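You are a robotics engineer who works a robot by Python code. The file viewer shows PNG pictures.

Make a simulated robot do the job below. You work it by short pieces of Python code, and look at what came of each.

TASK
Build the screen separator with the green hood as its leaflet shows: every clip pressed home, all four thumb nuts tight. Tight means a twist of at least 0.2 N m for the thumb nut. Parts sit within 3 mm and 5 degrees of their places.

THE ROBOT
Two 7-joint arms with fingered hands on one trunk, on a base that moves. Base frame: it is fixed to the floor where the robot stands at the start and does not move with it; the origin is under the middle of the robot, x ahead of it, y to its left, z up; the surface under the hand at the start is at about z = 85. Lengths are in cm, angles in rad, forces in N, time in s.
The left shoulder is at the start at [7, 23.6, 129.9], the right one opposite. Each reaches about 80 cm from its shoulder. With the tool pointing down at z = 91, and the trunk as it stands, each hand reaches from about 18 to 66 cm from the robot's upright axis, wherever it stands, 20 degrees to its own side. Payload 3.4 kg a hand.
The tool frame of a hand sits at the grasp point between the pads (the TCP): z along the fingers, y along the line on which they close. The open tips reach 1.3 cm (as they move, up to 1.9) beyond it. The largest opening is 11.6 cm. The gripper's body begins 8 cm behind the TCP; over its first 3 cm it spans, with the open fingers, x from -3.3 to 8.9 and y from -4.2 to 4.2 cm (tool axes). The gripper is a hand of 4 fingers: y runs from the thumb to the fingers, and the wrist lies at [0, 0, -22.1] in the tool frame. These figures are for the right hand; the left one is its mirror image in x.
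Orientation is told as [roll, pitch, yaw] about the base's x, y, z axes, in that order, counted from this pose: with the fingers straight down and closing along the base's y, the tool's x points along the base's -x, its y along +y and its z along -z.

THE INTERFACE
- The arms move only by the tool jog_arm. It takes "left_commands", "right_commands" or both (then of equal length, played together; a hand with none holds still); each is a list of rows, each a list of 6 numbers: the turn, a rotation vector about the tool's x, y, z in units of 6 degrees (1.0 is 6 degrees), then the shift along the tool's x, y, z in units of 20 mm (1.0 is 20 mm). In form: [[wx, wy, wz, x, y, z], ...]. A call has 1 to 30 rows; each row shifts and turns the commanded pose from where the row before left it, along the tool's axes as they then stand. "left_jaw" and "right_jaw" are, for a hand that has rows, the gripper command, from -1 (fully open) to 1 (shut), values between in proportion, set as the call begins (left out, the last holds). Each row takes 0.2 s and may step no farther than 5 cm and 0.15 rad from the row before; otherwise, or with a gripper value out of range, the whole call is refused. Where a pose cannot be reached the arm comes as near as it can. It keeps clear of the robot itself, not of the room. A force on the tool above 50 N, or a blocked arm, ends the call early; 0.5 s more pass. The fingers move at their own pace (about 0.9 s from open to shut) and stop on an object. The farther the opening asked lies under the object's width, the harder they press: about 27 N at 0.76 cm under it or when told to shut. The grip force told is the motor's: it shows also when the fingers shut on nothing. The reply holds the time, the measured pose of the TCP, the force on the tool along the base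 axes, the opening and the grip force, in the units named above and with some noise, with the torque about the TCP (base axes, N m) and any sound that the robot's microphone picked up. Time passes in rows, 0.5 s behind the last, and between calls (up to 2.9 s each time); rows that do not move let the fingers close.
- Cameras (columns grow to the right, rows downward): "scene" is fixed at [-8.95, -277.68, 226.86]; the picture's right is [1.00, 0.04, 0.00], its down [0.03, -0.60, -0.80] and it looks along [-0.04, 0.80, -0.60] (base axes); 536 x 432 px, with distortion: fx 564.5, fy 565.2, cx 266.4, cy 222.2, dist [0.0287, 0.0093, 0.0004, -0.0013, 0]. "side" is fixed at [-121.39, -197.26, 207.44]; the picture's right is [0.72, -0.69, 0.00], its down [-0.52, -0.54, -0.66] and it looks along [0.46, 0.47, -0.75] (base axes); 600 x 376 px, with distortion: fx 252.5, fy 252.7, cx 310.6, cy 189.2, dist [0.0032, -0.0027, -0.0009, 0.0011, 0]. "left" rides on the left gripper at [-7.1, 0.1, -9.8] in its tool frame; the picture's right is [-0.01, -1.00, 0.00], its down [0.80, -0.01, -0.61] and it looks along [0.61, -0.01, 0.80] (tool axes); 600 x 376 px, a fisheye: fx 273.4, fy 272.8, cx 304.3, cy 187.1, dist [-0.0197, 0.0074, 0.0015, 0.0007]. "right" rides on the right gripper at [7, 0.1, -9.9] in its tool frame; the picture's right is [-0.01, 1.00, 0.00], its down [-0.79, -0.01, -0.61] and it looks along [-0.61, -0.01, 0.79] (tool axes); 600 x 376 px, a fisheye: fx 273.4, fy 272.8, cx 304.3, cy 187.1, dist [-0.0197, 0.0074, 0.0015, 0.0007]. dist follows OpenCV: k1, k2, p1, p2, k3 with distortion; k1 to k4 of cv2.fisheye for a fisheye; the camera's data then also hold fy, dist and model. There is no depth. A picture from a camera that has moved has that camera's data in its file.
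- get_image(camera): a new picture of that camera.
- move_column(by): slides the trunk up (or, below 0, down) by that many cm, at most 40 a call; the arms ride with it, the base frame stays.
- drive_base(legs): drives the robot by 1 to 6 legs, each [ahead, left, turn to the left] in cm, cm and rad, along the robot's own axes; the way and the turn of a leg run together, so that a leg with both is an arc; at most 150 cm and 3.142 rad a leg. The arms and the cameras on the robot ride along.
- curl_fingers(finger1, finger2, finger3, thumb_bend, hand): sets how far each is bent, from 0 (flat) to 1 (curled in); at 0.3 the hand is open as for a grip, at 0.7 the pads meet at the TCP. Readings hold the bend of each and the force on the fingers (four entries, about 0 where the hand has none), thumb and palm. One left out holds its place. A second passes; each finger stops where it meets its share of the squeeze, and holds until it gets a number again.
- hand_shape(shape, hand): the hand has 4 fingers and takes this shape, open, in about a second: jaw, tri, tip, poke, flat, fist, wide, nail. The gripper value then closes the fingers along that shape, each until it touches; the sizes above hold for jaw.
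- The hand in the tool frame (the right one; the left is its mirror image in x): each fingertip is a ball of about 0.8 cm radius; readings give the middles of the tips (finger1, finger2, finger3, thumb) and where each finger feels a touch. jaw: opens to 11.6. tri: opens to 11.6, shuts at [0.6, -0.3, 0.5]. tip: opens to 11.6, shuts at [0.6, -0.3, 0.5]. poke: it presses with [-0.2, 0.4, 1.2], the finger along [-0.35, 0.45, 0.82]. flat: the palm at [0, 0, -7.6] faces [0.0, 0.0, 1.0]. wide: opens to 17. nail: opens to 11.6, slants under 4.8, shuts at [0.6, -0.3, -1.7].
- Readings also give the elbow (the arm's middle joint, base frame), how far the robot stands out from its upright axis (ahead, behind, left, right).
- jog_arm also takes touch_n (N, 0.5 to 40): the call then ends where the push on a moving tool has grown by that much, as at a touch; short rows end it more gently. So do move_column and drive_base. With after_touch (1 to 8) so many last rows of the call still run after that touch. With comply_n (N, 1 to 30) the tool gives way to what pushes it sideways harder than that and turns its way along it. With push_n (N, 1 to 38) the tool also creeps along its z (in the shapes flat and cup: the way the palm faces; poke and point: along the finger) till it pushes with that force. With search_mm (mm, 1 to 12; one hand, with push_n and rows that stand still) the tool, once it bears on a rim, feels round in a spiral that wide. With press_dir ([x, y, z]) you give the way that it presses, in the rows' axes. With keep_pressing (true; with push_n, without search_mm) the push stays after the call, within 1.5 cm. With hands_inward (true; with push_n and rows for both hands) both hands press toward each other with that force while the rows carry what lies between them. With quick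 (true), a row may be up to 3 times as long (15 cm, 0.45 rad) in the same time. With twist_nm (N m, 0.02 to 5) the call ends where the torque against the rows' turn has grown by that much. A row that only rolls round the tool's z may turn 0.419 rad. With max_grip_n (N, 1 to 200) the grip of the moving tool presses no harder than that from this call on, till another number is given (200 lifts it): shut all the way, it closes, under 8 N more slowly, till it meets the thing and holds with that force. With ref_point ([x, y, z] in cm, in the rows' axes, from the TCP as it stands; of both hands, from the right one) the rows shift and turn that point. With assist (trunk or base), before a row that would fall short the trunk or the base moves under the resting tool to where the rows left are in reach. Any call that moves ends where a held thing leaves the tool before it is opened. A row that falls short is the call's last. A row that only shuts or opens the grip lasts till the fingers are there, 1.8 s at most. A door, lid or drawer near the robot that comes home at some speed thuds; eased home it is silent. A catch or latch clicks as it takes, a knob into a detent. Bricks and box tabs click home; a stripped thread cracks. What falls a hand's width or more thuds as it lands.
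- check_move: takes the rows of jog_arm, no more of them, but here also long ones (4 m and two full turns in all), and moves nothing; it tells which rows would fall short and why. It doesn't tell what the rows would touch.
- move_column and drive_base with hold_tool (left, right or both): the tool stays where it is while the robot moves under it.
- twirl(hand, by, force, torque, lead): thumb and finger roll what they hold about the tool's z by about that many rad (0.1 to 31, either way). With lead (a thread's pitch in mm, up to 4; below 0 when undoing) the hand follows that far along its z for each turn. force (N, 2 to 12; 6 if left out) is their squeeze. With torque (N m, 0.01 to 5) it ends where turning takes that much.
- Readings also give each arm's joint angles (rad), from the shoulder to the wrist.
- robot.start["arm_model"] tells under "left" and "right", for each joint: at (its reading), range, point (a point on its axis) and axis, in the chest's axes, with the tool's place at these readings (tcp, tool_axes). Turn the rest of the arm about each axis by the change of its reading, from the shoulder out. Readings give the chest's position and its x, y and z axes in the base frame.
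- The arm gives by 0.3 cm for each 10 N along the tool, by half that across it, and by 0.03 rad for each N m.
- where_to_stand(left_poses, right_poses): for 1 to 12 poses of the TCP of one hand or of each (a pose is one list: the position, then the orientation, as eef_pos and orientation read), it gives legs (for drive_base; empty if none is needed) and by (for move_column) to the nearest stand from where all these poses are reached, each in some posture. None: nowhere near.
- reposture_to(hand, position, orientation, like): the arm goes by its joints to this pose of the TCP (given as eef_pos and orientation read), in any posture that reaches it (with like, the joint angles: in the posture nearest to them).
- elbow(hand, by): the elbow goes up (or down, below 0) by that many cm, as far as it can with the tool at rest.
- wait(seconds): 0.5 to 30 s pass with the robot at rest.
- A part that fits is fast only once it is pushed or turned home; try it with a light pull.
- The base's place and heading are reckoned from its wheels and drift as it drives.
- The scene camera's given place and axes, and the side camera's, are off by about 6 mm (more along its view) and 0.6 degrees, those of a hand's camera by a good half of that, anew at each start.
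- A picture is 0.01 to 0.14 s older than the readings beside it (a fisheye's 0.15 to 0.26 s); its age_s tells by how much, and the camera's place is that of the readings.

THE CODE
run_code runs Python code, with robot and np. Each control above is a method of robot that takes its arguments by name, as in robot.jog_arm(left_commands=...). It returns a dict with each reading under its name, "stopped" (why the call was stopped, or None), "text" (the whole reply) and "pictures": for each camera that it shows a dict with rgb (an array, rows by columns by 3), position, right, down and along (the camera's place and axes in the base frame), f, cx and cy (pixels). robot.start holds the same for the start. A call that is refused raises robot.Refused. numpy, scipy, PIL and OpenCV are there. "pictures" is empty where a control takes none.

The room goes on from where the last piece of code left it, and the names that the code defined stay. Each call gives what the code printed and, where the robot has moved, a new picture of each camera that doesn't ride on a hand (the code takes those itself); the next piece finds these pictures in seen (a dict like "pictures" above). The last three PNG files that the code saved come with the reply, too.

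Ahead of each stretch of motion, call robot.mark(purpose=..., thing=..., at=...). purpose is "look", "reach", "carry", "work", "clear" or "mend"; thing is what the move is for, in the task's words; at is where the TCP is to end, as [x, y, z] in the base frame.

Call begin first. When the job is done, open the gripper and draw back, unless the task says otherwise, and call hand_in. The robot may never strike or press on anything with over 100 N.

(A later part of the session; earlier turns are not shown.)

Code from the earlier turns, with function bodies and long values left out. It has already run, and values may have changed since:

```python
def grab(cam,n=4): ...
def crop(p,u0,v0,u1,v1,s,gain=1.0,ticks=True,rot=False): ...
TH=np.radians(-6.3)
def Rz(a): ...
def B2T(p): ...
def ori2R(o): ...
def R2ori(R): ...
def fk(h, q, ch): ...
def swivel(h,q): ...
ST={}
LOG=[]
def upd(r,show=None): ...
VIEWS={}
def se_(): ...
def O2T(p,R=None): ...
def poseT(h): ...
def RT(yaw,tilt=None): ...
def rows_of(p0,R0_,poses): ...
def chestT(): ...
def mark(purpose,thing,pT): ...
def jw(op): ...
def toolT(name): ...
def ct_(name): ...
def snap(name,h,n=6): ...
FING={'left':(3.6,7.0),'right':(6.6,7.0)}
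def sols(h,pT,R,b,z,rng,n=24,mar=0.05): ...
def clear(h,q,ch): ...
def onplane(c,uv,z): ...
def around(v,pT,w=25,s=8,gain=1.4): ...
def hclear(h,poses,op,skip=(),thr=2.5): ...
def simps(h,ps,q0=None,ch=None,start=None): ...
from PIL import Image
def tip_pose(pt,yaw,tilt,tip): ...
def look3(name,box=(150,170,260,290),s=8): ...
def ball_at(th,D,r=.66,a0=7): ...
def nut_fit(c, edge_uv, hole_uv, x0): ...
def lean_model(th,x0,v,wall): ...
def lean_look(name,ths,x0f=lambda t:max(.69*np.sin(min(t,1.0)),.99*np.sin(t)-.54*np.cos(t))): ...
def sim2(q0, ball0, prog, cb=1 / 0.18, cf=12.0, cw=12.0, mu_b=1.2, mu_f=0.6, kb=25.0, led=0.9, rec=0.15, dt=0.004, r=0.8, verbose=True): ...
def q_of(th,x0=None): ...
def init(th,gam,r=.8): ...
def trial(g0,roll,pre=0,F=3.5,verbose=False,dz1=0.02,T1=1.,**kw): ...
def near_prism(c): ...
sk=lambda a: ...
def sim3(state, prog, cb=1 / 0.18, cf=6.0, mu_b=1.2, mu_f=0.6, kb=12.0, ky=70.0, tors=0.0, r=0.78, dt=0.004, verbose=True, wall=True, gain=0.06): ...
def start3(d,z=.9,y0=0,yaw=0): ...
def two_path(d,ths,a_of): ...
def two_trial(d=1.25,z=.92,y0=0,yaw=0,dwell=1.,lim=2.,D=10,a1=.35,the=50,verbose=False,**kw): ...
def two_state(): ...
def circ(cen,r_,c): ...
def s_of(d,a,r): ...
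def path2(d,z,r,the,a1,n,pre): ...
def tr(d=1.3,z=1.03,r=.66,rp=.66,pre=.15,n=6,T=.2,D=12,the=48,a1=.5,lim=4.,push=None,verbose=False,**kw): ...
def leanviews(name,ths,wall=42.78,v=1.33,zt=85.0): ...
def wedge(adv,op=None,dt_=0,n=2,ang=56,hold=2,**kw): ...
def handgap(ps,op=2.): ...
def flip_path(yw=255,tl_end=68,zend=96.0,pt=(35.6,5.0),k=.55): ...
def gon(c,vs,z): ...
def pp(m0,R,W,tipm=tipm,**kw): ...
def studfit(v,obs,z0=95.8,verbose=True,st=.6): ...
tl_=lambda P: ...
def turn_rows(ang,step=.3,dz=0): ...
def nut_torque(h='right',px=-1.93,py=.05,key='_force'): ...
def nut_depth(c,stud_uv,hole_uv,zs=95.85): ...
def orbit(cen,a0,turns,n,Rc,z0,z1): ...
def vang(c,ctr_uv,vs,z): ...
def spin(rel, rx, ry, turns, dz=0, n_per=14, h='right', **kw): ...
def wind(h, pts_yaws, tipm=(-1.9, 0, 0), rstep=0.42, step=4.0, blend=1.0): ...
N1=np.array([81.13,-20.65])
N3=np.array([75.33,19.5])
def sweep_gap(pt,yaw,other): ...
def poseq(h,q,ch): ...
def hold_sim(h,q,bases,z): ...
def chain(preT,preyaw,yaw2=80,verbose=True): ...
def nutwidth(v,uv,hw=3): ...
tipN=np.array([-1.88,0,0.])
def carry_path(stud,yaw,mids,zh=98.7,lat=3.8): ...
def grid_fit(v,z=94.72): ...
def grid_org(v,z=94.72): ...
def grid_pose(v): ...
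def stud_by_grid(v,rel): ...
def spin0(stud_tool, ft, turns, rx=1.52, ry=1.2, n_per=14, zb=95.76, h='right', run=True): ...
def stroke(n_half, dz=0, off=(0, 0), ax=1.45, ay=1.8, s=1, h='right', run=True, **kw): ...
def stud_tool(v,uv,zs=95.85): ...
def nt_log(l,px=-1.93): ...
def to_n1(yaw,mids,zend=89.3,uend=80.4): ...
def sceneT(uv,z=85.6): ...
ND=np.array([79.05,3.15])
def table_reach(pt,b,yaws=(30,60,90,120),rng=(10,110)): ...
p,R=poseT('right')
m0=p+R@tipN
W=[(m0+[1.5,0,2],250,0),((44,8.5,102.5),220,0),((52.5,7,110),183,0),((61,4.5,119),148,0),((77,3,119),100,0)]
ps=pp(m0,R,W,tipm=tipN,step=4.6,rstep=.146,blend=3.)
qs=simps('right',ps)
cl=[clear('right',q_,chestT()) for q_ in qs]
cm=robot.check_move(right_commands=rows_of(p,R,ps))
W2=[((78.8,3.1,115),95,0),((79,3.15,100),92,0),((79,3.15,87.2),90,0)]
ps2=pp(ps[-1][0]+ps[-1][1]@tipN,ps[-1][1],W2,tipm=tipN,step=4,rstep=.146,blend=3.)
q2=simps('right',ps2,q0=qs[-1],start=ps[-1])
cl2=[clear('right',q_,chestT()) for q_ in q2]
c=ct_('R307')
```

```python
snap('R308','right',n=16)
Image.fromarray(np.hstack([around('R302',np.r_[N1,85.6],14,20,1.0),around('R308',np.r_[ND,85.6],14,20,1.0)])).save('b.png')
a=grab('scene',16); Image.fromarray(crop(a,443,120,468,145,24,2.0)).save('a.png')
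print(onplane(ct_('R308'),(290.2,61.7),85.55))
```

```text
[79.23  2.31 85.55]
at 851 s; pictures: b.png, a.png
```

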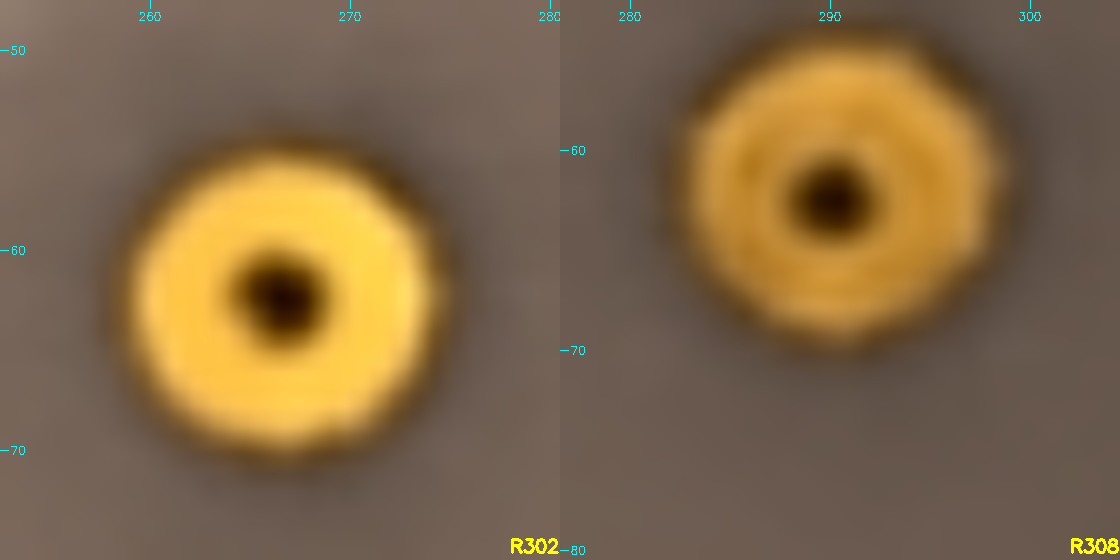

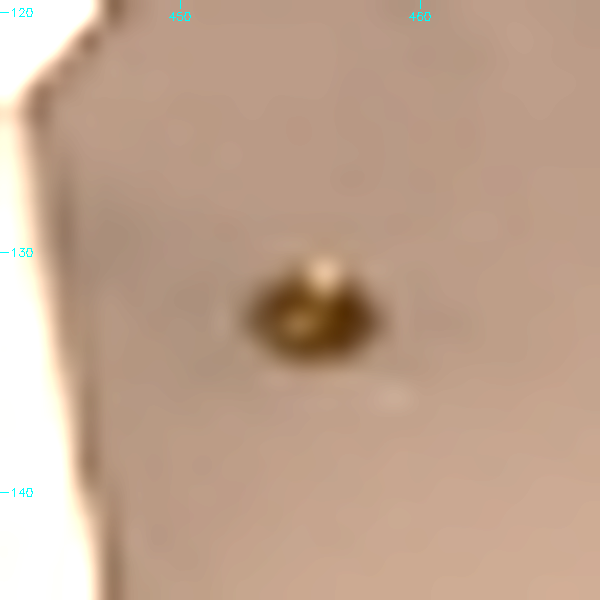

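```python
for i,l in enumerate(LOG):
    if 248<=i<=303:
        f=np.array(l['right_fingertips']); Rr=ori2R(l['right_orientation']); p_=O2T(l['right_eef_pos']); Rt=Rz(se_()[2]-TH)@Rr
        print(i,l['time'],np.round(np.degrees(l['right_orientation'])).astype(int).tolist(),l['right_shape'],'f2',(p_+Rt@f[1]).round(1).tolist(),'f3',(p_+Rt@f[2]).round(1).tolist(),l['right_finger forces'][1:3],[(Rt@(np.array(t)-f[k])).round(1).tolist() for k,t in enumerate(l.get('right_touch') or []) if t and k in (1,2)],np.round(l['right_force'],0).tolist())
print([ (v,VIEWS[v]['p'].get('time')) for v in VIEWS if v[0]=='R' and v[1:].isdigit() and 195<=int(v[1:])<=250][:3])
```

```text
248 532.4 [0, 5, 156] jaw f2 [45.8, -0.7, 86.3] f3 [47.3, 4.3, 86.3] [0.0, 0.1] [] [0.0, -0.0, -0.0]
249 534.2 [0, 5, 156] jaw f2 [45.7, -0.8, 85.8] f3 [47.2, 4.2, 85.8] [1.3, 0.9] [[-0.4, -0.1, -0.9], [-0.2, 0.3, -0.9]] [-0.0, 1.0, 2.0]
250 536.1 [0, 5, 156] jaw f2 [45.9, 0.0, 85.9] f3 [47.0, 3.4, 86.0] [4.3, 3.7] [[0.1, 0.4, -0.3], [-0.2, -0.4, -0.5]] [-0.0, -0.0, 3.0]
251 537.1 [0, 5, 156] jaw f2 [46.1, 0.5, 86.8] f3 [46.8, 2.8, 86.8] [0.0, 0.0] [] [2.0, 0.0, -0.0]
252 538.1 [0, 5, 156] jaw f2 [46.2, 0.8, 86.8] f3 [46.8, 2.7, 86.9] [0.0, 0.1] [] [-1.0, 0.0, -1.0]
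253 539.5 [0, 4, 173] jaw f2 [48.3, 0.9, 88.2] f3 [48.4, 3.0, 88.3] [0.1, 0.1] [] [-0.0, 0.0, 1.0]
254 540.4 [0, 4, 173] flat f2 [48.4, 0.7, 87.2] f3 [48.5, 3.1, 87.1] [0.0, 0.1] [] [-0.0, 0.0, 0.0]
255 541.8 [0, 4, 173] fingers f2 [48.4, 0.7, 87.2] f3 [48.5, 3.0, 87.1] [0.0, 0.0] [] [0.0, 0.0, -1.0]
256 543.9 [0, 4, 173] fingers f2 [48.6, 0.6, 86.0] f3 [48.6, 2.7, 85.9] [0.1, 0.1] [] [0.0, -1.0, -0.0]
257 546.8 [0, 1, 173] flat f2 [45.2, 0.8, 86.1] f3 [45.2, 3.0, 86.0] [0.5, 1.1] [[-0.7, 0.4, -0.3], [-0.5, -0.3, -0.1]] [2.0, 0.0, 0.0]
258 551.7 [0, -2, 173] flat f2 [44.4, 0.8, 87.3] f3 [44.4, 2.9, 87.3] [2.9, 3.3] [[-0.3, 0.3, -0.3], [-0.3, -0.3, -0.5]] [4.0, -0.0, 6.0]
259 554.8 [0, -3, 173] flat f2 [44.0, 0.8, 87.5] f3 [44.0, 3.0, 87.4] [2.0, 3.7] [[-0.2, 0.6, -0.3], [-0.2, -0.3, -0.4]] [4.0, 2.0, 2.0]
260 558.1 [0, -4, 174] flat f2 [43.9, 0.7, 87.8] f3 [43.9, 2.9, 87.7] [5.5, 4.1] [[-0.1, 0.4, -0.4], [-0.1, -0.4, -0.5]] [4.0, 0.0, 4.0]
261 560.3 [0, -7, 173] flat f2 [43.5, 1.0, 87.9] f3 [43.4, 2.9, 87.9] [4.4, 5.1] [[-0.1, 0.3, -0.5], [-0.1, -0.4, -0.5]] [3.0, 1.0, 5.0]
262 562.1 [0, -8, 173] flat f2 [43.2, 0.5, 87.7] f3 [43.2, 2.7, 87.8] [0.9, 0.3] [[-0.7, 0.0, 0.0], [-0.8, 0.1, -0.0]] [1.0, -0.0, -1.0]
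263 563.4 [0, 5, 174] flat f2 [46.8, 0.9, 87.7] f3 [46.7, 3.0, 87.8] [0.0, 0.0] [] [-1.0, 1.0, -0.0]
264 564.3 [0, 5, 174] jaw f2 [46.7, -4.2, 88.3] f3 [46.5, 8.3, 88.5] [0.1, 0.0] [] [-1.0, 0.0, 0.0]
265 565.8 [0, 9, 174] jaw f2 [46.9, -11.1, 86.0] f3 [46.7, 2.0, 86.0] [0.0, 0.0] [] [-1.0, 1.0, 0.0]
266 567.6 [0, 9, 174] jaw f2 [46.9, -11.1, 85.8] f3 [46.7, 2.0, 85.9] [0.6, 0.3] [[-0.0, -0.0, -0.8]] [-1.0, 0.0, 0.0]
267 569.9 [0, 9, 173] jaw f2 [45.6, -11.1, 85.7] f3 [45.4, 2.1, 85.6] [0.7, 2.3] [[-0.1, -0.1, -0.7], [-0.5, -0.1, -0.1]] [2.0, -1.0, 1.0]
268 574.1 [0, -6, 173] jaw f2 [44.9, -11.1, 87.6] f3 [44.7, 2.1, 87.6] [0.0, 1.7] [[-0.4, -0.0, -0.5]] [1.0, 1.0, 1.0]
269 577.8 [-1, -15, 173] jaw f2 [43.9, -11.0, 88.1] f3 [43.8, 2.2, 88.3] [0.1, 2.8] [[-0.3, 0.0, -0.6]] [1.0, 1.0, 2.0]
270 580.6 [0, -20, 173] jaw f2 [43.6, -11.1, 88.5] f3 [43.4, 2.0, 88.4] [0.0, 1.0] [[0.0, -0.1, -0.7]] [-0.0, 0.0, 1.0]
271 582.3 [0, -20, 174] jaw f2 [43.5, -11.2, 87.9] f3 [43.2, 2.1, 87.8] [0.0, 0.0] [] [1.0, -0.0, 1.0]
272 583.8 [0, 2, 173] jaw f2 [44.4, -4.6, 87.9] f3 [44.2, 8.7, 87.8] [0.0, 0.0] [] [-0.0, -0.0, 0.0]
273 585.2 [0, 2, 172] jaw f2 [44.2, -4.6, 86.6] f3 [44.3, 8.6, 86.6] [0.1, 0.1] [] [1.0, 1.0, 0.0]
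274 586.0 [0, 2, 167] jaw f2 [43.4, -4.7, 86.5] f3 [44.7, 8.5, 86.5] [0.9, 0.1] [[-0.9, 1.3, 5.1]] [0.0, 0.0, 0.0]
275 586.9 [0, 2, 167] flat f2 [43.9, 0.1, 85.8] f3 [44.4, 3.7, 85.8] [4.7, 4.4] [[-0.0, 0.1, -0.4], [-0.2, -0.0, -0.4]] [-0.0, 1.0, 4.0]
276 587.9 [0, 2, 167] flat f2 [44.1, 0.2, 85.8] f3 [44.5, 3.6, 85.8] [8.7, 8.6] [[0.1, 0.5, -0.1], [-0.1, -0.4, -0.2]] [-0.0, -1.0, 6.0]
277 589.7 [0, 2, 167] flat f2 [44.2, 1.0, 86.6] f3 [44.5, 2.7, 86.7] [2.8, 1.1] [[0.1, 0.1, -0.6], [0.0, -0.2, -0.6]] [-0.0, -0.0, 4.0]
278 591.0 [0, 8, 174] flat f2 [46.6, 0.6, 87.0] f3 [46.6, 2.9, 87.1] [0.0, 0.0] [] [0.0, -1.0, -0.0]
279 591.9 [0, 8, 174] jaw f2 [46.6, -4.3, 87.7] f3 [46.5, 8.2, 87.8] [0.0, 0.0] [] [-1.0, -0.0, 0.0]
280 593.5 [0, 14, 174] jaw f2 [46.7, -11.3, 86.1] f3 [46.5, 1.9, 86.0] [0.1, 0.0] [] [-0.0, 1.0, 1.0]
281 594.5 [0, 14, 174] jaw f2 [46.8, -11.3, 85.7] f3 [46.6, 1.9, 85.7] [1.0, 1.2] [[0.0, -0.0, -0.6], [0.1, 0.1, -0.7]] [1.0, -0.0, 1.0]
282 596.7 [0, 14, 173] jaw f2 [45.6, -11.4, 85.8] f3 [45.5, 1.9, 85.8] [0.9, 2.3] [[0.1, -0.1, -0.7], [-0.4, -0.1, -0.2]] [2.0, -0.0, 2.0]
283 600.1 [0, -14, 173] jaw f2 [44.8, -11.3, 87.2] f3 [44.7, 1.9, 87.3] [0.0, 1.9] [[-0.3, 0.0, -0.6]] [3.0, -0.0, 1.0]
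284 601.8 [0, -19, 173] jaw f2 [44.6, -11.2, 87.8] f3 [44.5, 1.9, 87.7] [0.0, 2.1] [[-0.3, 0.0, -0.5]] [2.0, -0.0, 2.0]
285 604.3 [0, 6, 174] jaw f2 [46.8, -11.3, 86.8] f3 [46.5, 1.8, 86.8] [0.1, 0.0] [] [-0.0, 0.0, 1.0]
286 606.0 [0, 8, 173] jaw f2 [45.7, 0.1, 86.0] f3 [45.7, 3.4, 86.0] [0.1, 0.1] [] [0.0, -0.0, 0.0]
287 607.5 [0, 8, 173] jaw f2 [45.5, 0.3, 86.1] f3 [45.5, 2.7, 86.0] [0.2, 1.6] [[-0.1, 0.2, -0.9]] [-1.0, 1.0, 3.0]
288 609.5 [0, 8, 173] jaw f2 [44.9, 0.4, 86.2] f3 [44.9, 3.1, 85.9] [0.3, 0.8] [[-0.3, -0.0, -0.8]] [-1.0, 0.0, 2.0]
289 610.3 [0, 9, 173] jaw f2 [45.4, 1.0, 86.2] f3 [45.4, 2.4, 86.2] [0.0, 0.0] [] [1.0, 0.0, 0.0]
290 612.8 [0, -11, 173] jaw f2 [44.9, 1.0, 87.4] f3 [44.9, 2.3, 87.4] [0.0, 0.1] [] [3.0, -0.0, 2.0]
291 613.9 [0, -15, 173] jaw f2 [44.6, 1.1, 87.7] f3 [44.5, 2.3, 87.7] [0.0, 0.0] [] [-0.0, -1.0, 0.0]
292 616.1 [0, -15, 173] jaw f2 [44.6, 1.0, 87.6] f3 [44.5, 2.4, 87.6] [0.1, 0.0] [] [1.0, -0.0, 1.0]
293 617.0 [0, -15, 173] jaw f2 [44.5, 0.9, 87.6] f3 [44.4, 2.3, 87.6] [6.1, 3.2] [[-0.6, -0.1, -0.7], [-0.5, -0.1, -0.6]] [5.0, -2.0, 7.0]
294 618.1 [0, -15, 173] jaw f2 [44.2, 0.6, 87.2] f3 [44.2, 2.8, 87.2] [2.4, 0.3] [[-0.2, 0.3, -0.3], [-0.3, -0.5, -0.5]] [1.0, -1.0, 2.0]
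295 619.9 [0, -15, 173] jaw f2 [44.1, 0.4, 87.4] f3 [44.1, 2.8, 87.4] [5.5, 2.7] [[-0.2, 0.6, -0.4], [-0.2, -0.4, -0.4]] [4.0, -1.0, 6.0]
296 620.6 [0, -15, 173] jaw f2 [44.2, 0.4, 87.1] f3 [44.2, 2.8, 87.2] [3.7, 2.7] [[-0.2, 0.3, -0.3], [-0.2, -0.4, -0.3]] [3.0, 0.0, 5.0]
297 621.7 [0, -15, 173] jaw f2 [43.9, 0.0, 86.9] f3 [43.9, 3.2, 86.9] [2.3, 1.9] [[-0.3, 0.5, -0.3], [-0.3, -0.5, -0.3]] [4.0, -0.0, 7.0]
298 625.1 [0, -3, 173] jaw f2 [43.7, -0.2, 86.5] f3 [43.6, 3.1, 86.5] [10.4, 9.4] [[-0.2, 0.5, -0.1], [-0.1, -0.4, -0.1]] [8.0, -2.0, 14.0]
299 626.2 [0, -2, 173] jaw f2 [43.7, -0.1, 86.5] f3 [43.7, 3.1, 86.7] [9.1, 7.1] [[-0.1, 0.4, -0.1], [-0.2, -0.4, -0.4]] [6.0, -3.0, 10.0]
300 628.3 [0, -1, 173] jaw f2 [43.6, -0.2, 86.4] f3 [43.6, 3.4, 86.3] [2.1, 1.4] [[0.0, 0.7, -0.0], [0.0, -0.7, 0.0]] [2.0, -2.0, 2.0]
301 629.9 [0, -1, 173] jaw f2 [43.6, -0.1, 86.3] f3 [43.5, 3.3, 86.3] [13.6, 13.6] [[-0.0, 0.6, 0.0], [-0.0, -0.4, 0.0]] [-0.0, 1.0, -1.0]
302 633.8 [0, 67, -107] jaw f2 [37.5, 3.1, 96.5] f3 [34.3, 3.6, 96.5] [13.5, 13.5] [[-0.5, 0.0, 0.0], [0.4, -0.2, -0.1]] [-1.0, 0.0, -0.0]
303 635.3 [0, 67, -107] jaw f2 [37.5, 3.0, 95.9] f3 [34.3, 3.6, 95.9] [13.9, 14.0] [[-0.4, 0.1, 0.0], [0.5, -0.0, -0.0]] [0.0, -1.0, 1.0]
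[('R195', None), ('R196', None), ('R197', None)]
at 851 s; pictures: none, as the robot has not moved
```

```python
L_=[]
for v in [k for k in VIEWS if k[0]=='R' and k[1:].isdigit() and 205<=int(k[1:])<=252]:
    P,R_=toolT(v); L_.append(v); print(v,P,np.degrees(R2ori(R_)).round(0))
```

```text
R205 [48.82  1.6  89.18] [   0.    5. -180.]
R206 [48.86 -4.94 86.56] [  -0.    9. -180.]
R207 [47.62 -4.98 86.48] [  -0.    9. -180.]
R208 [46.9  -4.89 87.85] [   0.   -6. -180.]
R209 [46.1  -4.89 88.23] [  -1.  -15. -180.]
R210 [45.71 -4.9  88.31] [   0.  -20. -180.]
R211 [45.56 -4.85 87.66] [   0.  -20. -180.]
R212 [46.48  1.78 88.37] [   0.    2. -180.]
R213 [46.48  1.68 87.11] [ -0.   2. 179.]
R214 [46.29  1.34 87.31] [ -0.   2. 174.]
R215 [46.56  1.2  87.99] [  0.   2. 173.]
R216 [48.61  1.53 88.71] [  -0.    8. -180.]
R217 [48.77 -5.06 86.66] [  -0.   14. -180.]
R218 [47.04 -5.02 87.24] [ -0. -14. 180.]
R219 [46.76 -4.98 87.57] [  0. -19. 180.]
R220 [46.76 -4.98 87.57] [  0. -19. 180.]
R221 [48.73 -5.02 87.49] [  -0.    6. -180.]
R222 [47.89  1.33 86.83] [   0.    8. -180.]
R223 [47.69  1.3  86.75] [   0.    8. -180.]
R224 [47.1   1.32 86.78] [   0.    8. -180.]
R225 [47.16  1.37 87.43] [ -0. -11. 180.]
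R226 [46.82  1.34 87.54] [  0. -15. 180.]
R227 [46.79  1.3  87.48] [  0. -15. 180.]
R228 [46.46  1.28 87.28] [  0. -15. 180.]
R229 [46.42  1.32 87.3 ] [  0. -15. 180.]
R230 [46.36  1.23 87.06] [  0. -15. 180.]
R231 [46.2   1.36 86.87] [  0. -15. 180.]
R232 [45.94  1.23 87.08] [ -0.  -3. 180.]
R233 [45.98  1.17 87.07] [ -0.  -2. 180.]
R234 [45.79  1.26 86.82] [ -0.  -1. 180.]
R235 [45.74  1.25 86.61] [ -0.  -1. 180.]
R236 [36.32  3.38 98.34] [  -0.   67. -100.]
R237 [36.32  3.28 97.88] [  -0.   67. -100.]
R238 [35.12  3.72 96.53] [  0.  -0. -61.]
R239 [35.12  3.62 96.2 ] [  0.   0. -61.]
R240 [38.94 -3.47 97.66] [  0.  -0. -61.]
R242 [35.24  3.59 96.68] [  0.  -0. -61.]
R243 [35.19  3.57 96.2 ] [  0.   0. -61.]
R244 [35.19  3.65 96.2 ] [  0.  -0. -61.]
R245 [35.25  3.67 96.18] [  0.   0. -61.]
R246 [35.19  3.59 96.96] [  0.  -0. -61.]
R247 [35.21  3.56 97.01] [  0.   0. -61.]
R248 [35.26  3.63 97.03] [ -0.  -0. -61.]
R249 [35.23  3.59 97.33] [  0.   0. -61.]
R250 [38.81 -3.44 98.36] [  0.   0. -61.]
R251 [38.67 -3.46 98.02] [  0.   0. -61.]
R252 [38.86 -6.74 97.18] [-0. -0. 58.]
at 851 s; pictures: none, as the robot has not moved
```

```python
def strip(vs,pt,w=60,s=3,gain=1.5,ncol=4):
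    ims=[around(v,pt,w,s,gain) for v in vs]
    while len(ims)%ncol: ims.append(np.zeros_like(ims[0]))
    return np.vstack([np.hstack(ims[i:i+ncol]) for i in range(0,len(ims),ncol)])
Image.fromarray(strip(['R206','R207','R208','R209','R210','R211','R212','R213','R214','R215','R216','R217'],(44.2,1.7,86))).save('a.png')
Image.fromarray(strip(['R218','R219','R221','R222','R224','R225','R226','R227','R228','R229','R230','R231'],(44.2,1.7,86))).save('b.png')
Image.fromarray(np.vstack([strip(['R232','R233','R234','R235'],(44.2,1.7,86)),strip(['R236','R237','R238','R239'],(35.8,3.3,95.5))])).save('c.png')
```

```text
at 851 s; pictures: a.png, b.png, c.png
```

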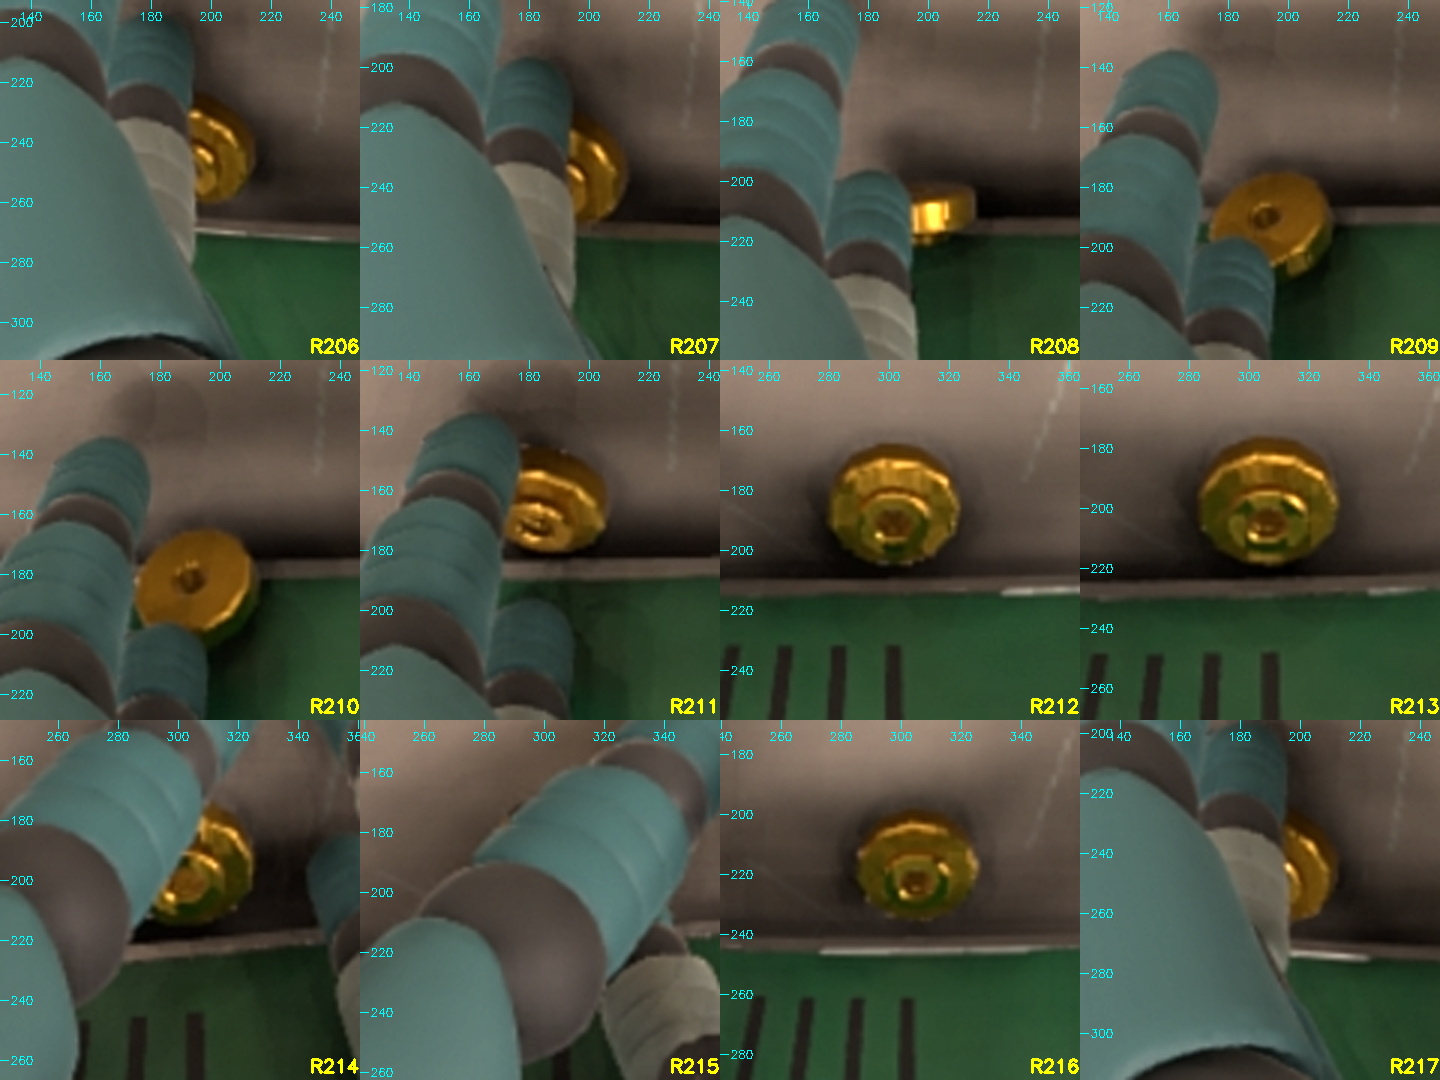

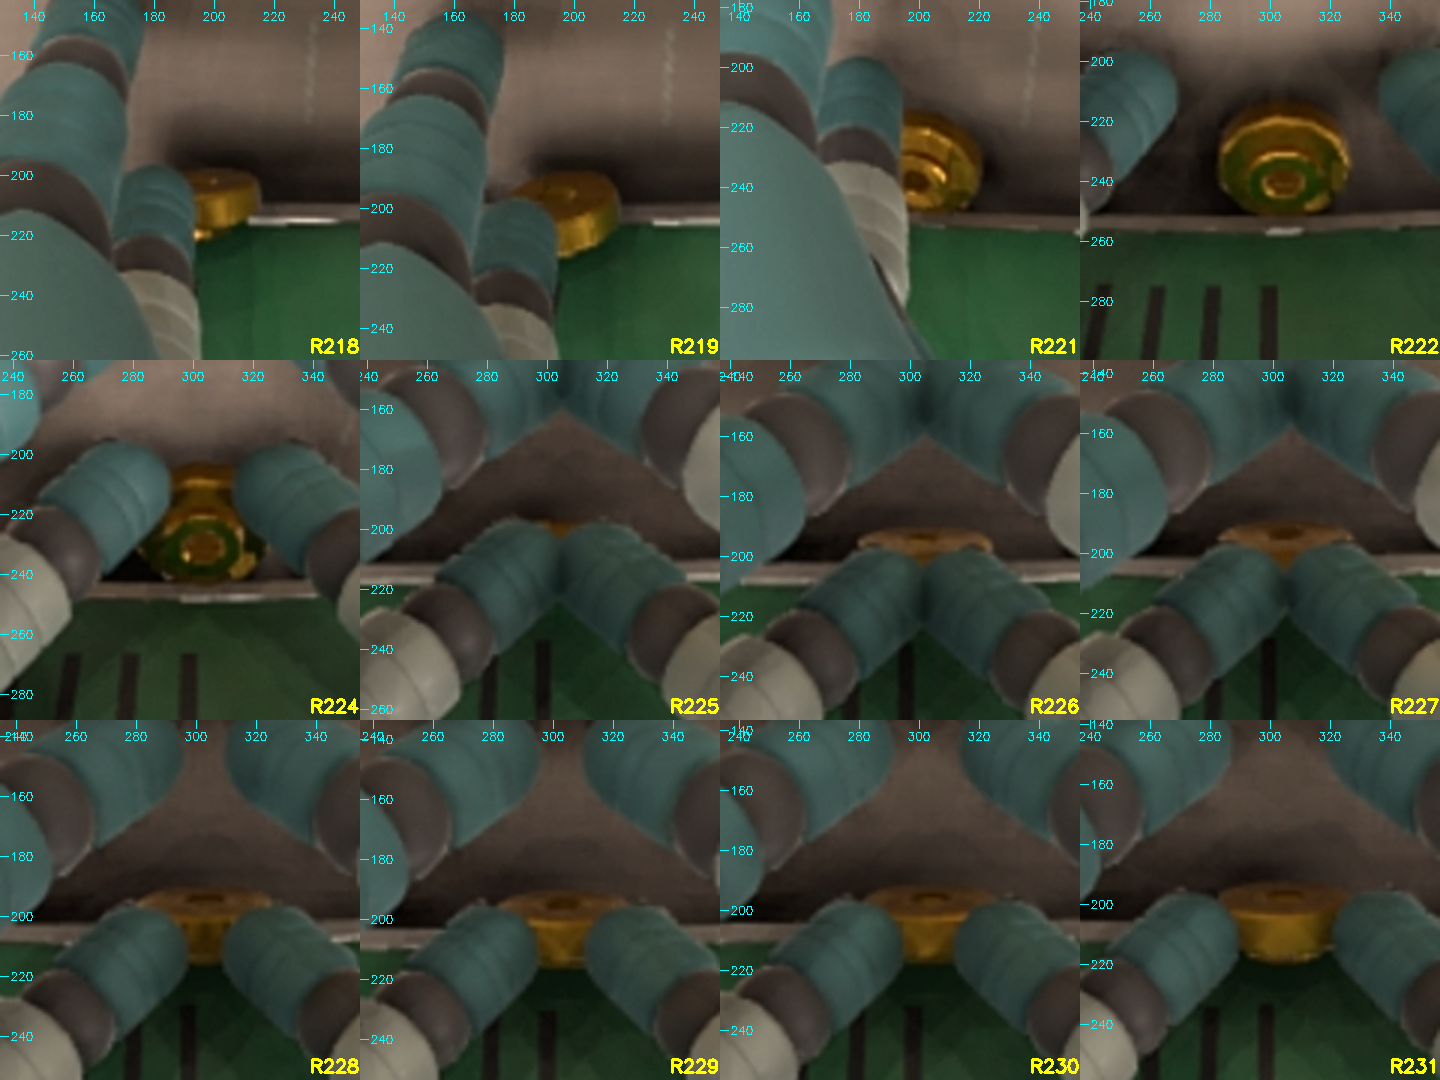

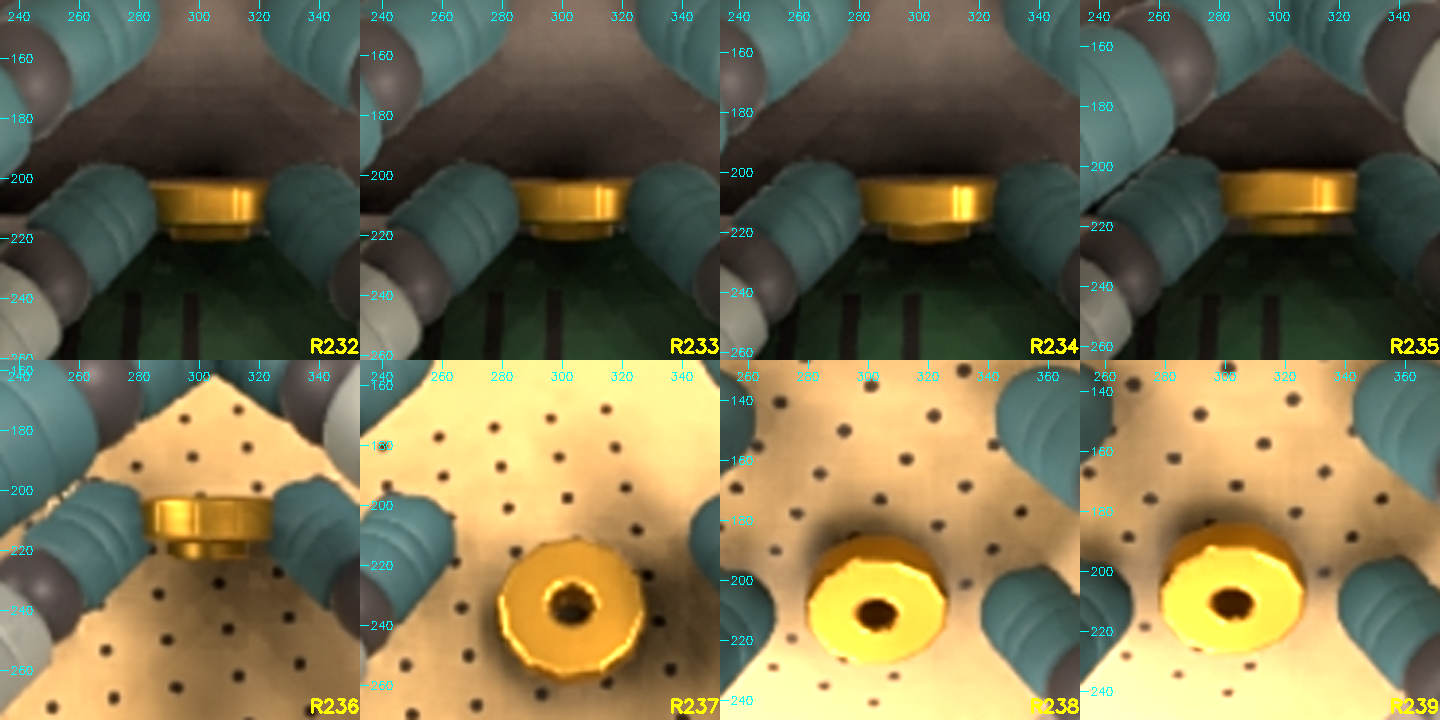

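```python
ND=np.array([79.23,2.31]); p,R=poseT('right'); b=(20.04,-1.75,34.9)
o,ch=sols('right',p,R,b,142.06,(10,120),n=36,mar=.05)
for s,q in o:
    if q[5]>0: print(s,q.round(2),B2T(fk('right',q,ch)[2][3]).round(1))
FING['right']=(2.3,5.9)
def route(q0,start,W,tipm=np.zeros(3),step=4.5,**kw):
    ps=pp(start[0]+start[1]@tipm,start[1],W,tipm=tipm,step=step,rstep=.146,**kw); qs=simps('right',ps,q0=q0,start=start); cl=[clear('right',q_,chestT()) for q_ in qs]
    print(len(ps),'sw',[round(swivel('right',q_)) for q_ in qs]); print('   leaf',[(c_['leaf'][0],c_['leaf'][1][:2]) for c_ in cl]); print('   wall',min(c_['wallB'] for c_ in cl),'q',qs[-1].round(2),hclear('right',ps,1.,skip=('nutA','nut3'),thr=2))
    return ps,qs
q0=[q for s,q in o if q[5]>0 and s==60][0]
A=route(q0,(p,R),[((79.2,2.3,115),95,0),((79.2,2.3,86.55),90,0)],blend=2)
B_=route(A[1][-1],A[0][-1],[((79.5,-30,86.55),90,0),((78,-40,86.55),90,0)],blend=3)
C=route(B_[1][-1],B_[0][-1],[((77.8,-40,86.55),150,0),((56,-39.5,86.6),160,0),((51,-34,86.65),120,0),((50,-14,86.7),110,0),((48,-9,86.7),150,0),((46,-8.5,86.7),180,0)],blend=2)
```

```text
40 [-0.74  2.49  0.34  1.7  -0.89  0.97  0.86] [ 62.  -20.4 156.8]
50 [-0.82  2.37  0.49  1.7  -1.05  1.07  0.94] [ 63.  -22.6 154.4]
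60 [ 2.21  0.89 -2.46  1.7  -1.2   1.18  1.  ] [ 63.8 -24.4 151.6]
60 [-0.93  2.25  0.68  1.7  -1.2   1.18  1.  ] [ 63.8 -24.4 151.6]
70 [ 2.05  0.98 -2.22  1.7  -1.34  1.3   1.04] [ 64.4 -25.8 148.4]
70 [-1.09  2.16  0.93  1.7  -1.34  1.3   1.04] [ 64.4 -25.8 148.4]
80 [ 1.82  1.05 -1.91  1.7  -1.46  1.42  1.06] [ 64.7 -26.6 145.1]
90 [ 1.54  1.07 -1.56  1.7  -1.59  1.55  1.06] [ 64.7 -26.9 141.7]
100 [ 1.27  1.05 -1.21  1.7  -1.71  1.67  1.06] [ 64.6 -26.7 138.3]
110 [ 1.04  0.98 -0.91  1.7  -1.84  1.79  1.03] [ 64.1 -25.9 135. ]
9 sw [58, 55, 53, 51, 48, 47, 45, 45, 46]
   leaf [(7.4, 'ti'), (6.3, 'kn'), (3.7, 'kn'), (3.9, 'kn'), (4.6, 'kn'), (5.4, 'ha'), (5.7, 'ha'), (3.8, 'fo'), (2.3, 'fo')]
   wall (4.4, 'knuckle') q [ 1.2   0.43 -2.32  0.76 -1.07  0.71  0.85] {'table': 0.22}
11 sw [44, 42, 40, 38, 37, 36, 34, 32, 30, 26, 24]
   leaf [(2.6, 'fo'), (3.0, 'fo'), (3.2, 'fo'), (3.2, 'fo'), (3.2, 'fo'), (3.1, 'fo'), (2.9, 'fo'), (2.6, 'fo'), (2.7, 'fo'), (4.1, 'fo'), (5.1, 'fo')]
   wall (4.3, 'knuckle') q [ 0.74  1.17 -2.01  0.71 -0.58  0.64 -0.3 ] {'table': 0.22}
31 sw [24, 25, 26, 26, 27, 28, 28, 28, 25, 21, 16, 9, 4, 4, 6, 6, 6, 7, 19, 49, 75, 100, 107, 111, 115, 119, 123, 123, 124, 123, 122]
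   leaf [(5.1, 'fo'), (5.1, 'fo'), (5.1, 'fo'), (5.1, 'fo'), (5.1, 'fo'), (5.1, 'fo'), (5.1, 'fo'), (5.3, 'fo'), (5.4, 'fo'), (5.4, 'wr'), (4.5, 'kn'), (3.1, 'kn'), (2.5, 'kn'), (1.5, 'kn'), (0.6, 'kn'), (0.1, 'kn'), (-0.1, 'kn'), (-1.0, 'kn'), (-1.1, 'kn'), (-0.1, 'kn'), (0.1, 'kn'), (0.3, 'kn'), (0.7, 'kn'), (1.1, 'ti'), (1.5, 'ti'), (1.9, 'ti'), (2.4, 'ca'), (2.4, 'ca'), (2.6, 'ca'), (2.9, 'ca'), (3.1, 'ca')]
   wall (2.3, 'cam') q [-0.14  0.94 -1.06  2.05 -2.84  1.15  0.18] {'leaf': -0.11, 'table': 0.22, 'hood': -0.25, 'disp': 1.38, 'gold': 1.76}
at 851 s; pictures: none, as the robot has not moved
```

```python
FING['right']=(2.3,5.9)
for s0 in (70,80):
    q0=[q for s,q in o if q[5]>0 and s==s0 and q[0]>0][0]; print('start',s0)
    A=route(q0,(p,R),[((79.2,2.3,115),95,0),((79.2,2.3,86.55),90,0)],blend=2)
    B_=route(A[1][-1],A[0][-1],[((79.5,-25,86.55),90,0),((77.5,-37,86.55),90,0)],blend=3)
    C=route(B_[1][-1],B_[0][-1],[((60,-37,86.6),95,0),((50,-38,86.65),125,0),((46.3,-34,86.65),170,0),((46,-26,86.7),180,0),((46,-8.5,86.7),180,0)],tipm=tipN,blend=2)
```

```text
start 70
9 sw [68, 65, 63, 60, 58, 56, 54, 54, 54]
   leaf [(7.4, 'ti'), (6.3, 'kn'), (3.7, 'kn'), (3.9, 'kn'), (4.6, 'kn'), (5.4, 'ha'), (5.7, 'ha'), (3.7, 'fo'), (2.1, 'fo')]
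   wall (4.4, 'knuckle') q [ 1.15  0.46 -2.17  0.76 -1.23  0.76  0.88] {'table': 0.22}
10 sw [53, 50, 48, 46, 43, 41, 39, 36, 32, 30]
   leaf [(2.4, 'fo'), (2.8, 'fo'), (3.0, 'fo'), (3.0, 'fo'), (3.0, 'fo'), (2.9, 'fo'), (2.5, 'fo'), (1.9, 'fo'), (2.7, 'fo'), (3.7, 'fo')]
   wall (4.3, 'knuckle') q [ 0.8   1.22 -1.99  0.88 -0.8   0.58 -0.1 ] {'table': 0.22}
20 sw [29, 25, 21, 16, 10, 5, 4, 4, 5, 6, 8, 9, 10, 13, 18, 30, 44, 59, 74, 81]
   leaf [(3.5, 'fo'), (3.7, 'fo'), (3.9, 'wr'), (4.1, 'ha'), (4.4, 'ha'), (4.5, 'kn'), (4.1, 'kn'), (3.7, 'kn'), (3.1, 'kn'), (2.7, 'kn'), (2.5, 'kn'), (1.5, 'kn'), (1.4, 'kn'), (0.7, 'ti'), (-2.0, 'ca'), (-2.1, 'ca'), (-1.6, 'ca'), (-0.7, 'ca'), (1.5, 'ca'), (1.5, 'ca')]
   wall (8.4, 'knuckle') q [ 0.84  0.95 -2.13  2.03 -2.7   0.93  0.67] {'table': 0.23, 'hood': 1.69}
start 80
9 sw [79, 76, 74, 72, 69, 67, 66, 65, 65]
   leaf [(7.4, 'ti'), (6.3, 'kn'), (3.7, 'kn'), (3.9, 'kn'), (4.6, 'kn'), (5.4, 'ha'), (5.7, 'ha'), (3.4, 'fo'), (1.8, 'fo')]
   wall (4.4, 'knuckle') q [ 1.07  0.5  -1.96  0.76 -1.42  0.82  0.9 ] {'table': 0.22}
10 sw [63, 60, 58, 55, 52, 49, 45, 41, 37, 35]
   leaf [(2.1, 'fo'), (2.4, 'fo'), (2.5, 'fo'), (2.6, 'fo'), (2.6, 'fo'), (2.5, 'fo'), (2.2, 'fo'), (1.7, 'fo'), (2.6, 'fo'), (3.7, 'fo')]
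   wall (4.3, 'knuckle') q [ 0.7   1.23 -1.81  0.88 -0.91  0.61 -0.06] {'table': 0.22}
20 sw [33, 28, 23, 16, 10, 5, 4, 4, 4, 5, 6, 6, 6, 6, 6, 32, 48, 62, 83, 91]
   leaf [(3.6, 'fo'), (3.8, 'fo'), (3.9, 'wr'), (4.1, 'ha'), (4.4, 'ha'), (4.5, 'kn'), (4.1, 'kn'), (3.4, 'kn'), (2.6, 'kn'), (2.0, 'kn'), (2.3, 'kn'), (1.8, 'kn'), (1.3, 'kn'), (0.8, 'kn'), (-0.3, 'kn'), (-2.0, 'ca'), (-1.3, 'ca'), (1.5, 'ca'), (1.5, 'ca'), (1.5, 'ca')]
   wall (8.4, 'knuckle') q [ 0.59  1.01 -1.84  2.03 -2.71  0.99  0.51] {'table': 0.23, 'hood': 1.69}
at 851 s; pictures: none, as the robot has not moved
```

```python
q0=[q for s,q in o if q[5]>0 and s==70 and q[0]>0][0]
A=route(q0,(p,R),[((79.2,2.3,115),95,0),((79.2,2.3,86.55),90,0)],blend=2)
B_=route(A[1][-1],A[0][-1],[((79.8,-25,86.55),90,0),((79,-38,86.55),90,0)],blend=3)
o2,ch2=sols('right',*B_[0][-1],b,142.06,(10,130),n=36,mar=.05)
for s,q in o2:
    if q[5]>0 and q[1]<1.6: print(s,q.round(2),B2T(fk('right',q,ch2)[2][3]).round(1),clear('right',q,ch2)['leaf'])
for s0 in (70,90):
    q1=[q for s,q in o2 if q[5]>0 and s==s0 and q[1]<1.6][0]
    C=route(q1,B_[0][-1],[((60,-37,86.6),95,0),((50,-38,86.65),125,0),((46.3,-34,86.65),170,0),((46,-26,86.7),180,0),((46,-8.5,86.7),180,0)],tipm=tipN,blend=2)
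```

```text
9 sw [68, 65, 63, 60, 58, 56, 54, 54, 54]
   leaf [(7.4, 'ti'), (6.3, 'kn'), (3.7, 'kn'), (3.9, 'kn'), (4.6, 'kn'), (5.4, 'ha'), (5.7, 'ha'), (3.7, 'fo'), (2.1, 'fo')]
   wall (4.4, 'knuckle') q [ 1.15  0.46 -2.17  0.76 -1.23  0.76  0.88] {'table': 0.22}
10 sw [53, 50, 48, 45, 43, 41, 39, 36, 32, 30]
   leaf [(2.4, 'fo'), (2.8, 'fo'), (3.0, 'fo'), (3.1, 'fo'), (3.1, 'fo'), (2.9, 'fo'), (2.7, 'fo'), (2.4, 'fo'), (3.3, 'fo'), (4.1, 'fo')]
   wall (4.0, 'knuckle') q [ 0.74  1.16 -1.92  0.71 -0.72  0.66 -0.2 ] {'table': 0.22}
20 [ 0.88  1.13 -2.21  0.71 -0.49  0.62 -0.28] [ 60.4 -31.2 132. ] (4.1, 'fore')
30 [ 0.74  1.16 -1.92  0.71 -0.72  0.66 -0.2 ] [ 59.6 -32.1 131.5] (4.1, 'fore')
40 [ 0.58  1.17 -1.62  0.71 -0.93  0.7  -0.14] [ 58.7 -32.9 130.9] (4.1, 'fore')
50 [ 0.42  1.16 -1.3   0.71 -1.13  0.75 -0.1 ] [ 57.8 -33.4 130.2] (4.0, 'fore')
60 [ 0.28  1.14 -1.01  0.71 -1.31  0.8  -0.07] [ 56.9 -33.8 129.3] (3.8, 'fore')
70 [ 0.16  1.1  -0.75  0.71 -1.49  0.86 -0.06] [ 56.  -34.  128.4] (3.7, 'fore')
80 [ 0.09  1.04 -0.52  0.71 -1.65  0.92 -0.06] [ 55.2 -33.9 127.4] (3.4, 'fore')
90 [ 0.04  0.98 -0.31  0.71 -1.81  0.97 -0.07] [ 54.5 -33.7 126.3] (3.2, 'fore')
100 [ 0.01  0.92 -0.13  0.71 -1.96  1.03 -0.09] [ 53.9 -33.2 125.3] (2.8, 'fore')
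110 [ 0.01  0.86  0.04  0.71 -2.11  1.08 -0.12] [ 53.4 -32.6 124.3] (2.4, 'fore')
120 [ 0.02  0.79  0.19  0.71 -2.26  1.13 -0.16] [ 53.  -31.7 123.3] (1.9, 'fore')
130 [ 0.04  0.73  0.34  0.71 -2.41  1.17 -0.2 ] [ 52.8 -30.8 122.5] (1.4, 'fore')
20 sw [62, 47, 34, 22, 12, 6, 3, 3, 3, 5, 6, 7, 9, 12, 22, 36, 55, 88, 115, 125]
   leaf [(4.1, 'fo'), (4.4, 'fo'), (4.1, 'wr'), (4.2, 'ha'), (4.3, 'ha'), (4.6, 'kn'), (4.2, 'kn'), (3.4, 'kn'), (2.2, 'kn'), (0.9, 'kn'), (0.4, 'kn'), (0.1, 'kn'), (-1.0, 'kn'), (-0.1, 'ti'), (-1.7, 'ca'), (-0.4, 'ca'), (1.5, 'ca'), (1.5, 'ca'), (1.5, 'ca'), (1.5, 'ca')]
   wall (6.9, 'knuckle') q [-0.3   0.87 -0.81  2.03 -2.83  1.17  0.01] {'table': 0.23, 'hood': 1.69}
20 sw [82, 69, 55, 43, 83, 77, 77, 78, 80, 81, 82, 83, 83, 84, 91, 104, 105, 100, 120, 128]
   leaf [(3.8, 'fo'), (4.5, 'fo'), (4.1, 'wr'), (4.2, 'ha'), (4.3, 'ha'), (4.6, 'kn'), (4.2, 'kn'), (4.0, 'kn'), (3.9, 'kn'), (3.8, 'kn'), (3.3, 'kn'), (2.8, 'kn'), (3.2, 'kn'), (2.9, 'ti'), (1.4, 'ca'), (1.5, 'ca'), (1.5, 'ca'), (1.5, 'ca'), (1.5, 'ca'), (1.5, 'ca')]
   wall (7.0, 'knuckle') q [-0.35  0.84 -0.76  2.03 -2.84  1.18 -0.04] {'table': 0.23, 'hood': 1.69}
at 851 s; pictures: none, as the robot has not moved
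```

```python
A=route(ST['right_joint angles'],(p,R),[((79.2,2.3,115),95,0),((79.2,2.3,90.2),90,0)],blend=2,step=4.)
ps=A[0]; print(robot.check_move(right_commands=rows_of(p,R,ps))['text'][:60])
mark('mend','thumb nut',[79.2,2.3,86.55])
r=upd(robot.jog_arm(right_commands=rows_of(p,R,ps),right_jaw=jw(1.3)),'right')
r=upd(robot.elbow(hand='right',by=4.2),'right')
snap('R309','right'); c=ct_('R309'); Image.fromarray(crop(c,150,40,450,340,3,1.2)).save('a.png')
Image.fromarray(around('R309',np.r_[ND,85.6],28,16,1.1)).save('b.png')
```

```text
9 sw [105, 104, 103, 102, 101, 100, 100, 100, 100]
   leaf [(7.2, 'ti'), (6.3, 'ti'), (3.9, 'kn'), (3.0, 'kn'), (3.7, 'kn'), (5.0, 'ha'), (5.1, 'ha'), (3.9, 'fo'), (2.6, 'fo')]
   wall (4.8, 'knuckle') q [ 0.81  0.64 -1.24  1.01 -2.01  1.13  0.98] {}
every row is in reach
right fingertips at the last pose, as 
right t 853.6 T [79.05  1.93 90.2 ] rpyT [ 0.34  0.23 89.88] F [ 0.51 -0.04  1.1 ] M [ 0.   -0.01  0.  ] open 1.33 gf 0.0 ff [0.0, 0.1, 0.0, 0.1, 0.0, 0.2]
    q [ 0.81  0.64 -1.23  1.   -2.02  1.14  0.97] sw 101 elbT [ 61.62 -18.6  126.45] {'leaf': (2.7, 'fore'), 'wallL': (36.5, 'hand'), 'wallB': (4.8, 'knuckle'), 'stud': (33.1, 'knuckle')} chestT [ 20.02  -1.76 142.06] hd 34.9
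     ["right joints allow a turn about the tool's z of: [2.094, -4.014]", 'stops so far: 1']
right t 854.7 T [78.93  2.16 90.3 ] rpyT [ 0.17  0.11 90.05] F [ 0.07 -0.6   0.3 ] M [ 0.03 -0.03  0.01] open 1.31 gf 0.1 ff [0.0, 0.1, 0.1, 0.1, 0.0, 0.0]
    q [ 1.07  0.65 -1.76  1.   -1.67  0.94  1.03] sw 76 elbT [ 63.72 -17.57 130.45] {'leaf': (4.0, 'fore'), 'wallL': (36.4, 'hand'), 'wallB': (4.8, 'knuckle'), 'stud': (33.2, 'knuckle')} chestT [ 20.08  -1.66 142.29] hd 34.9
     ['stops so far: 1']
at 855 s; pictures: scene, side, a.png, b.png
```

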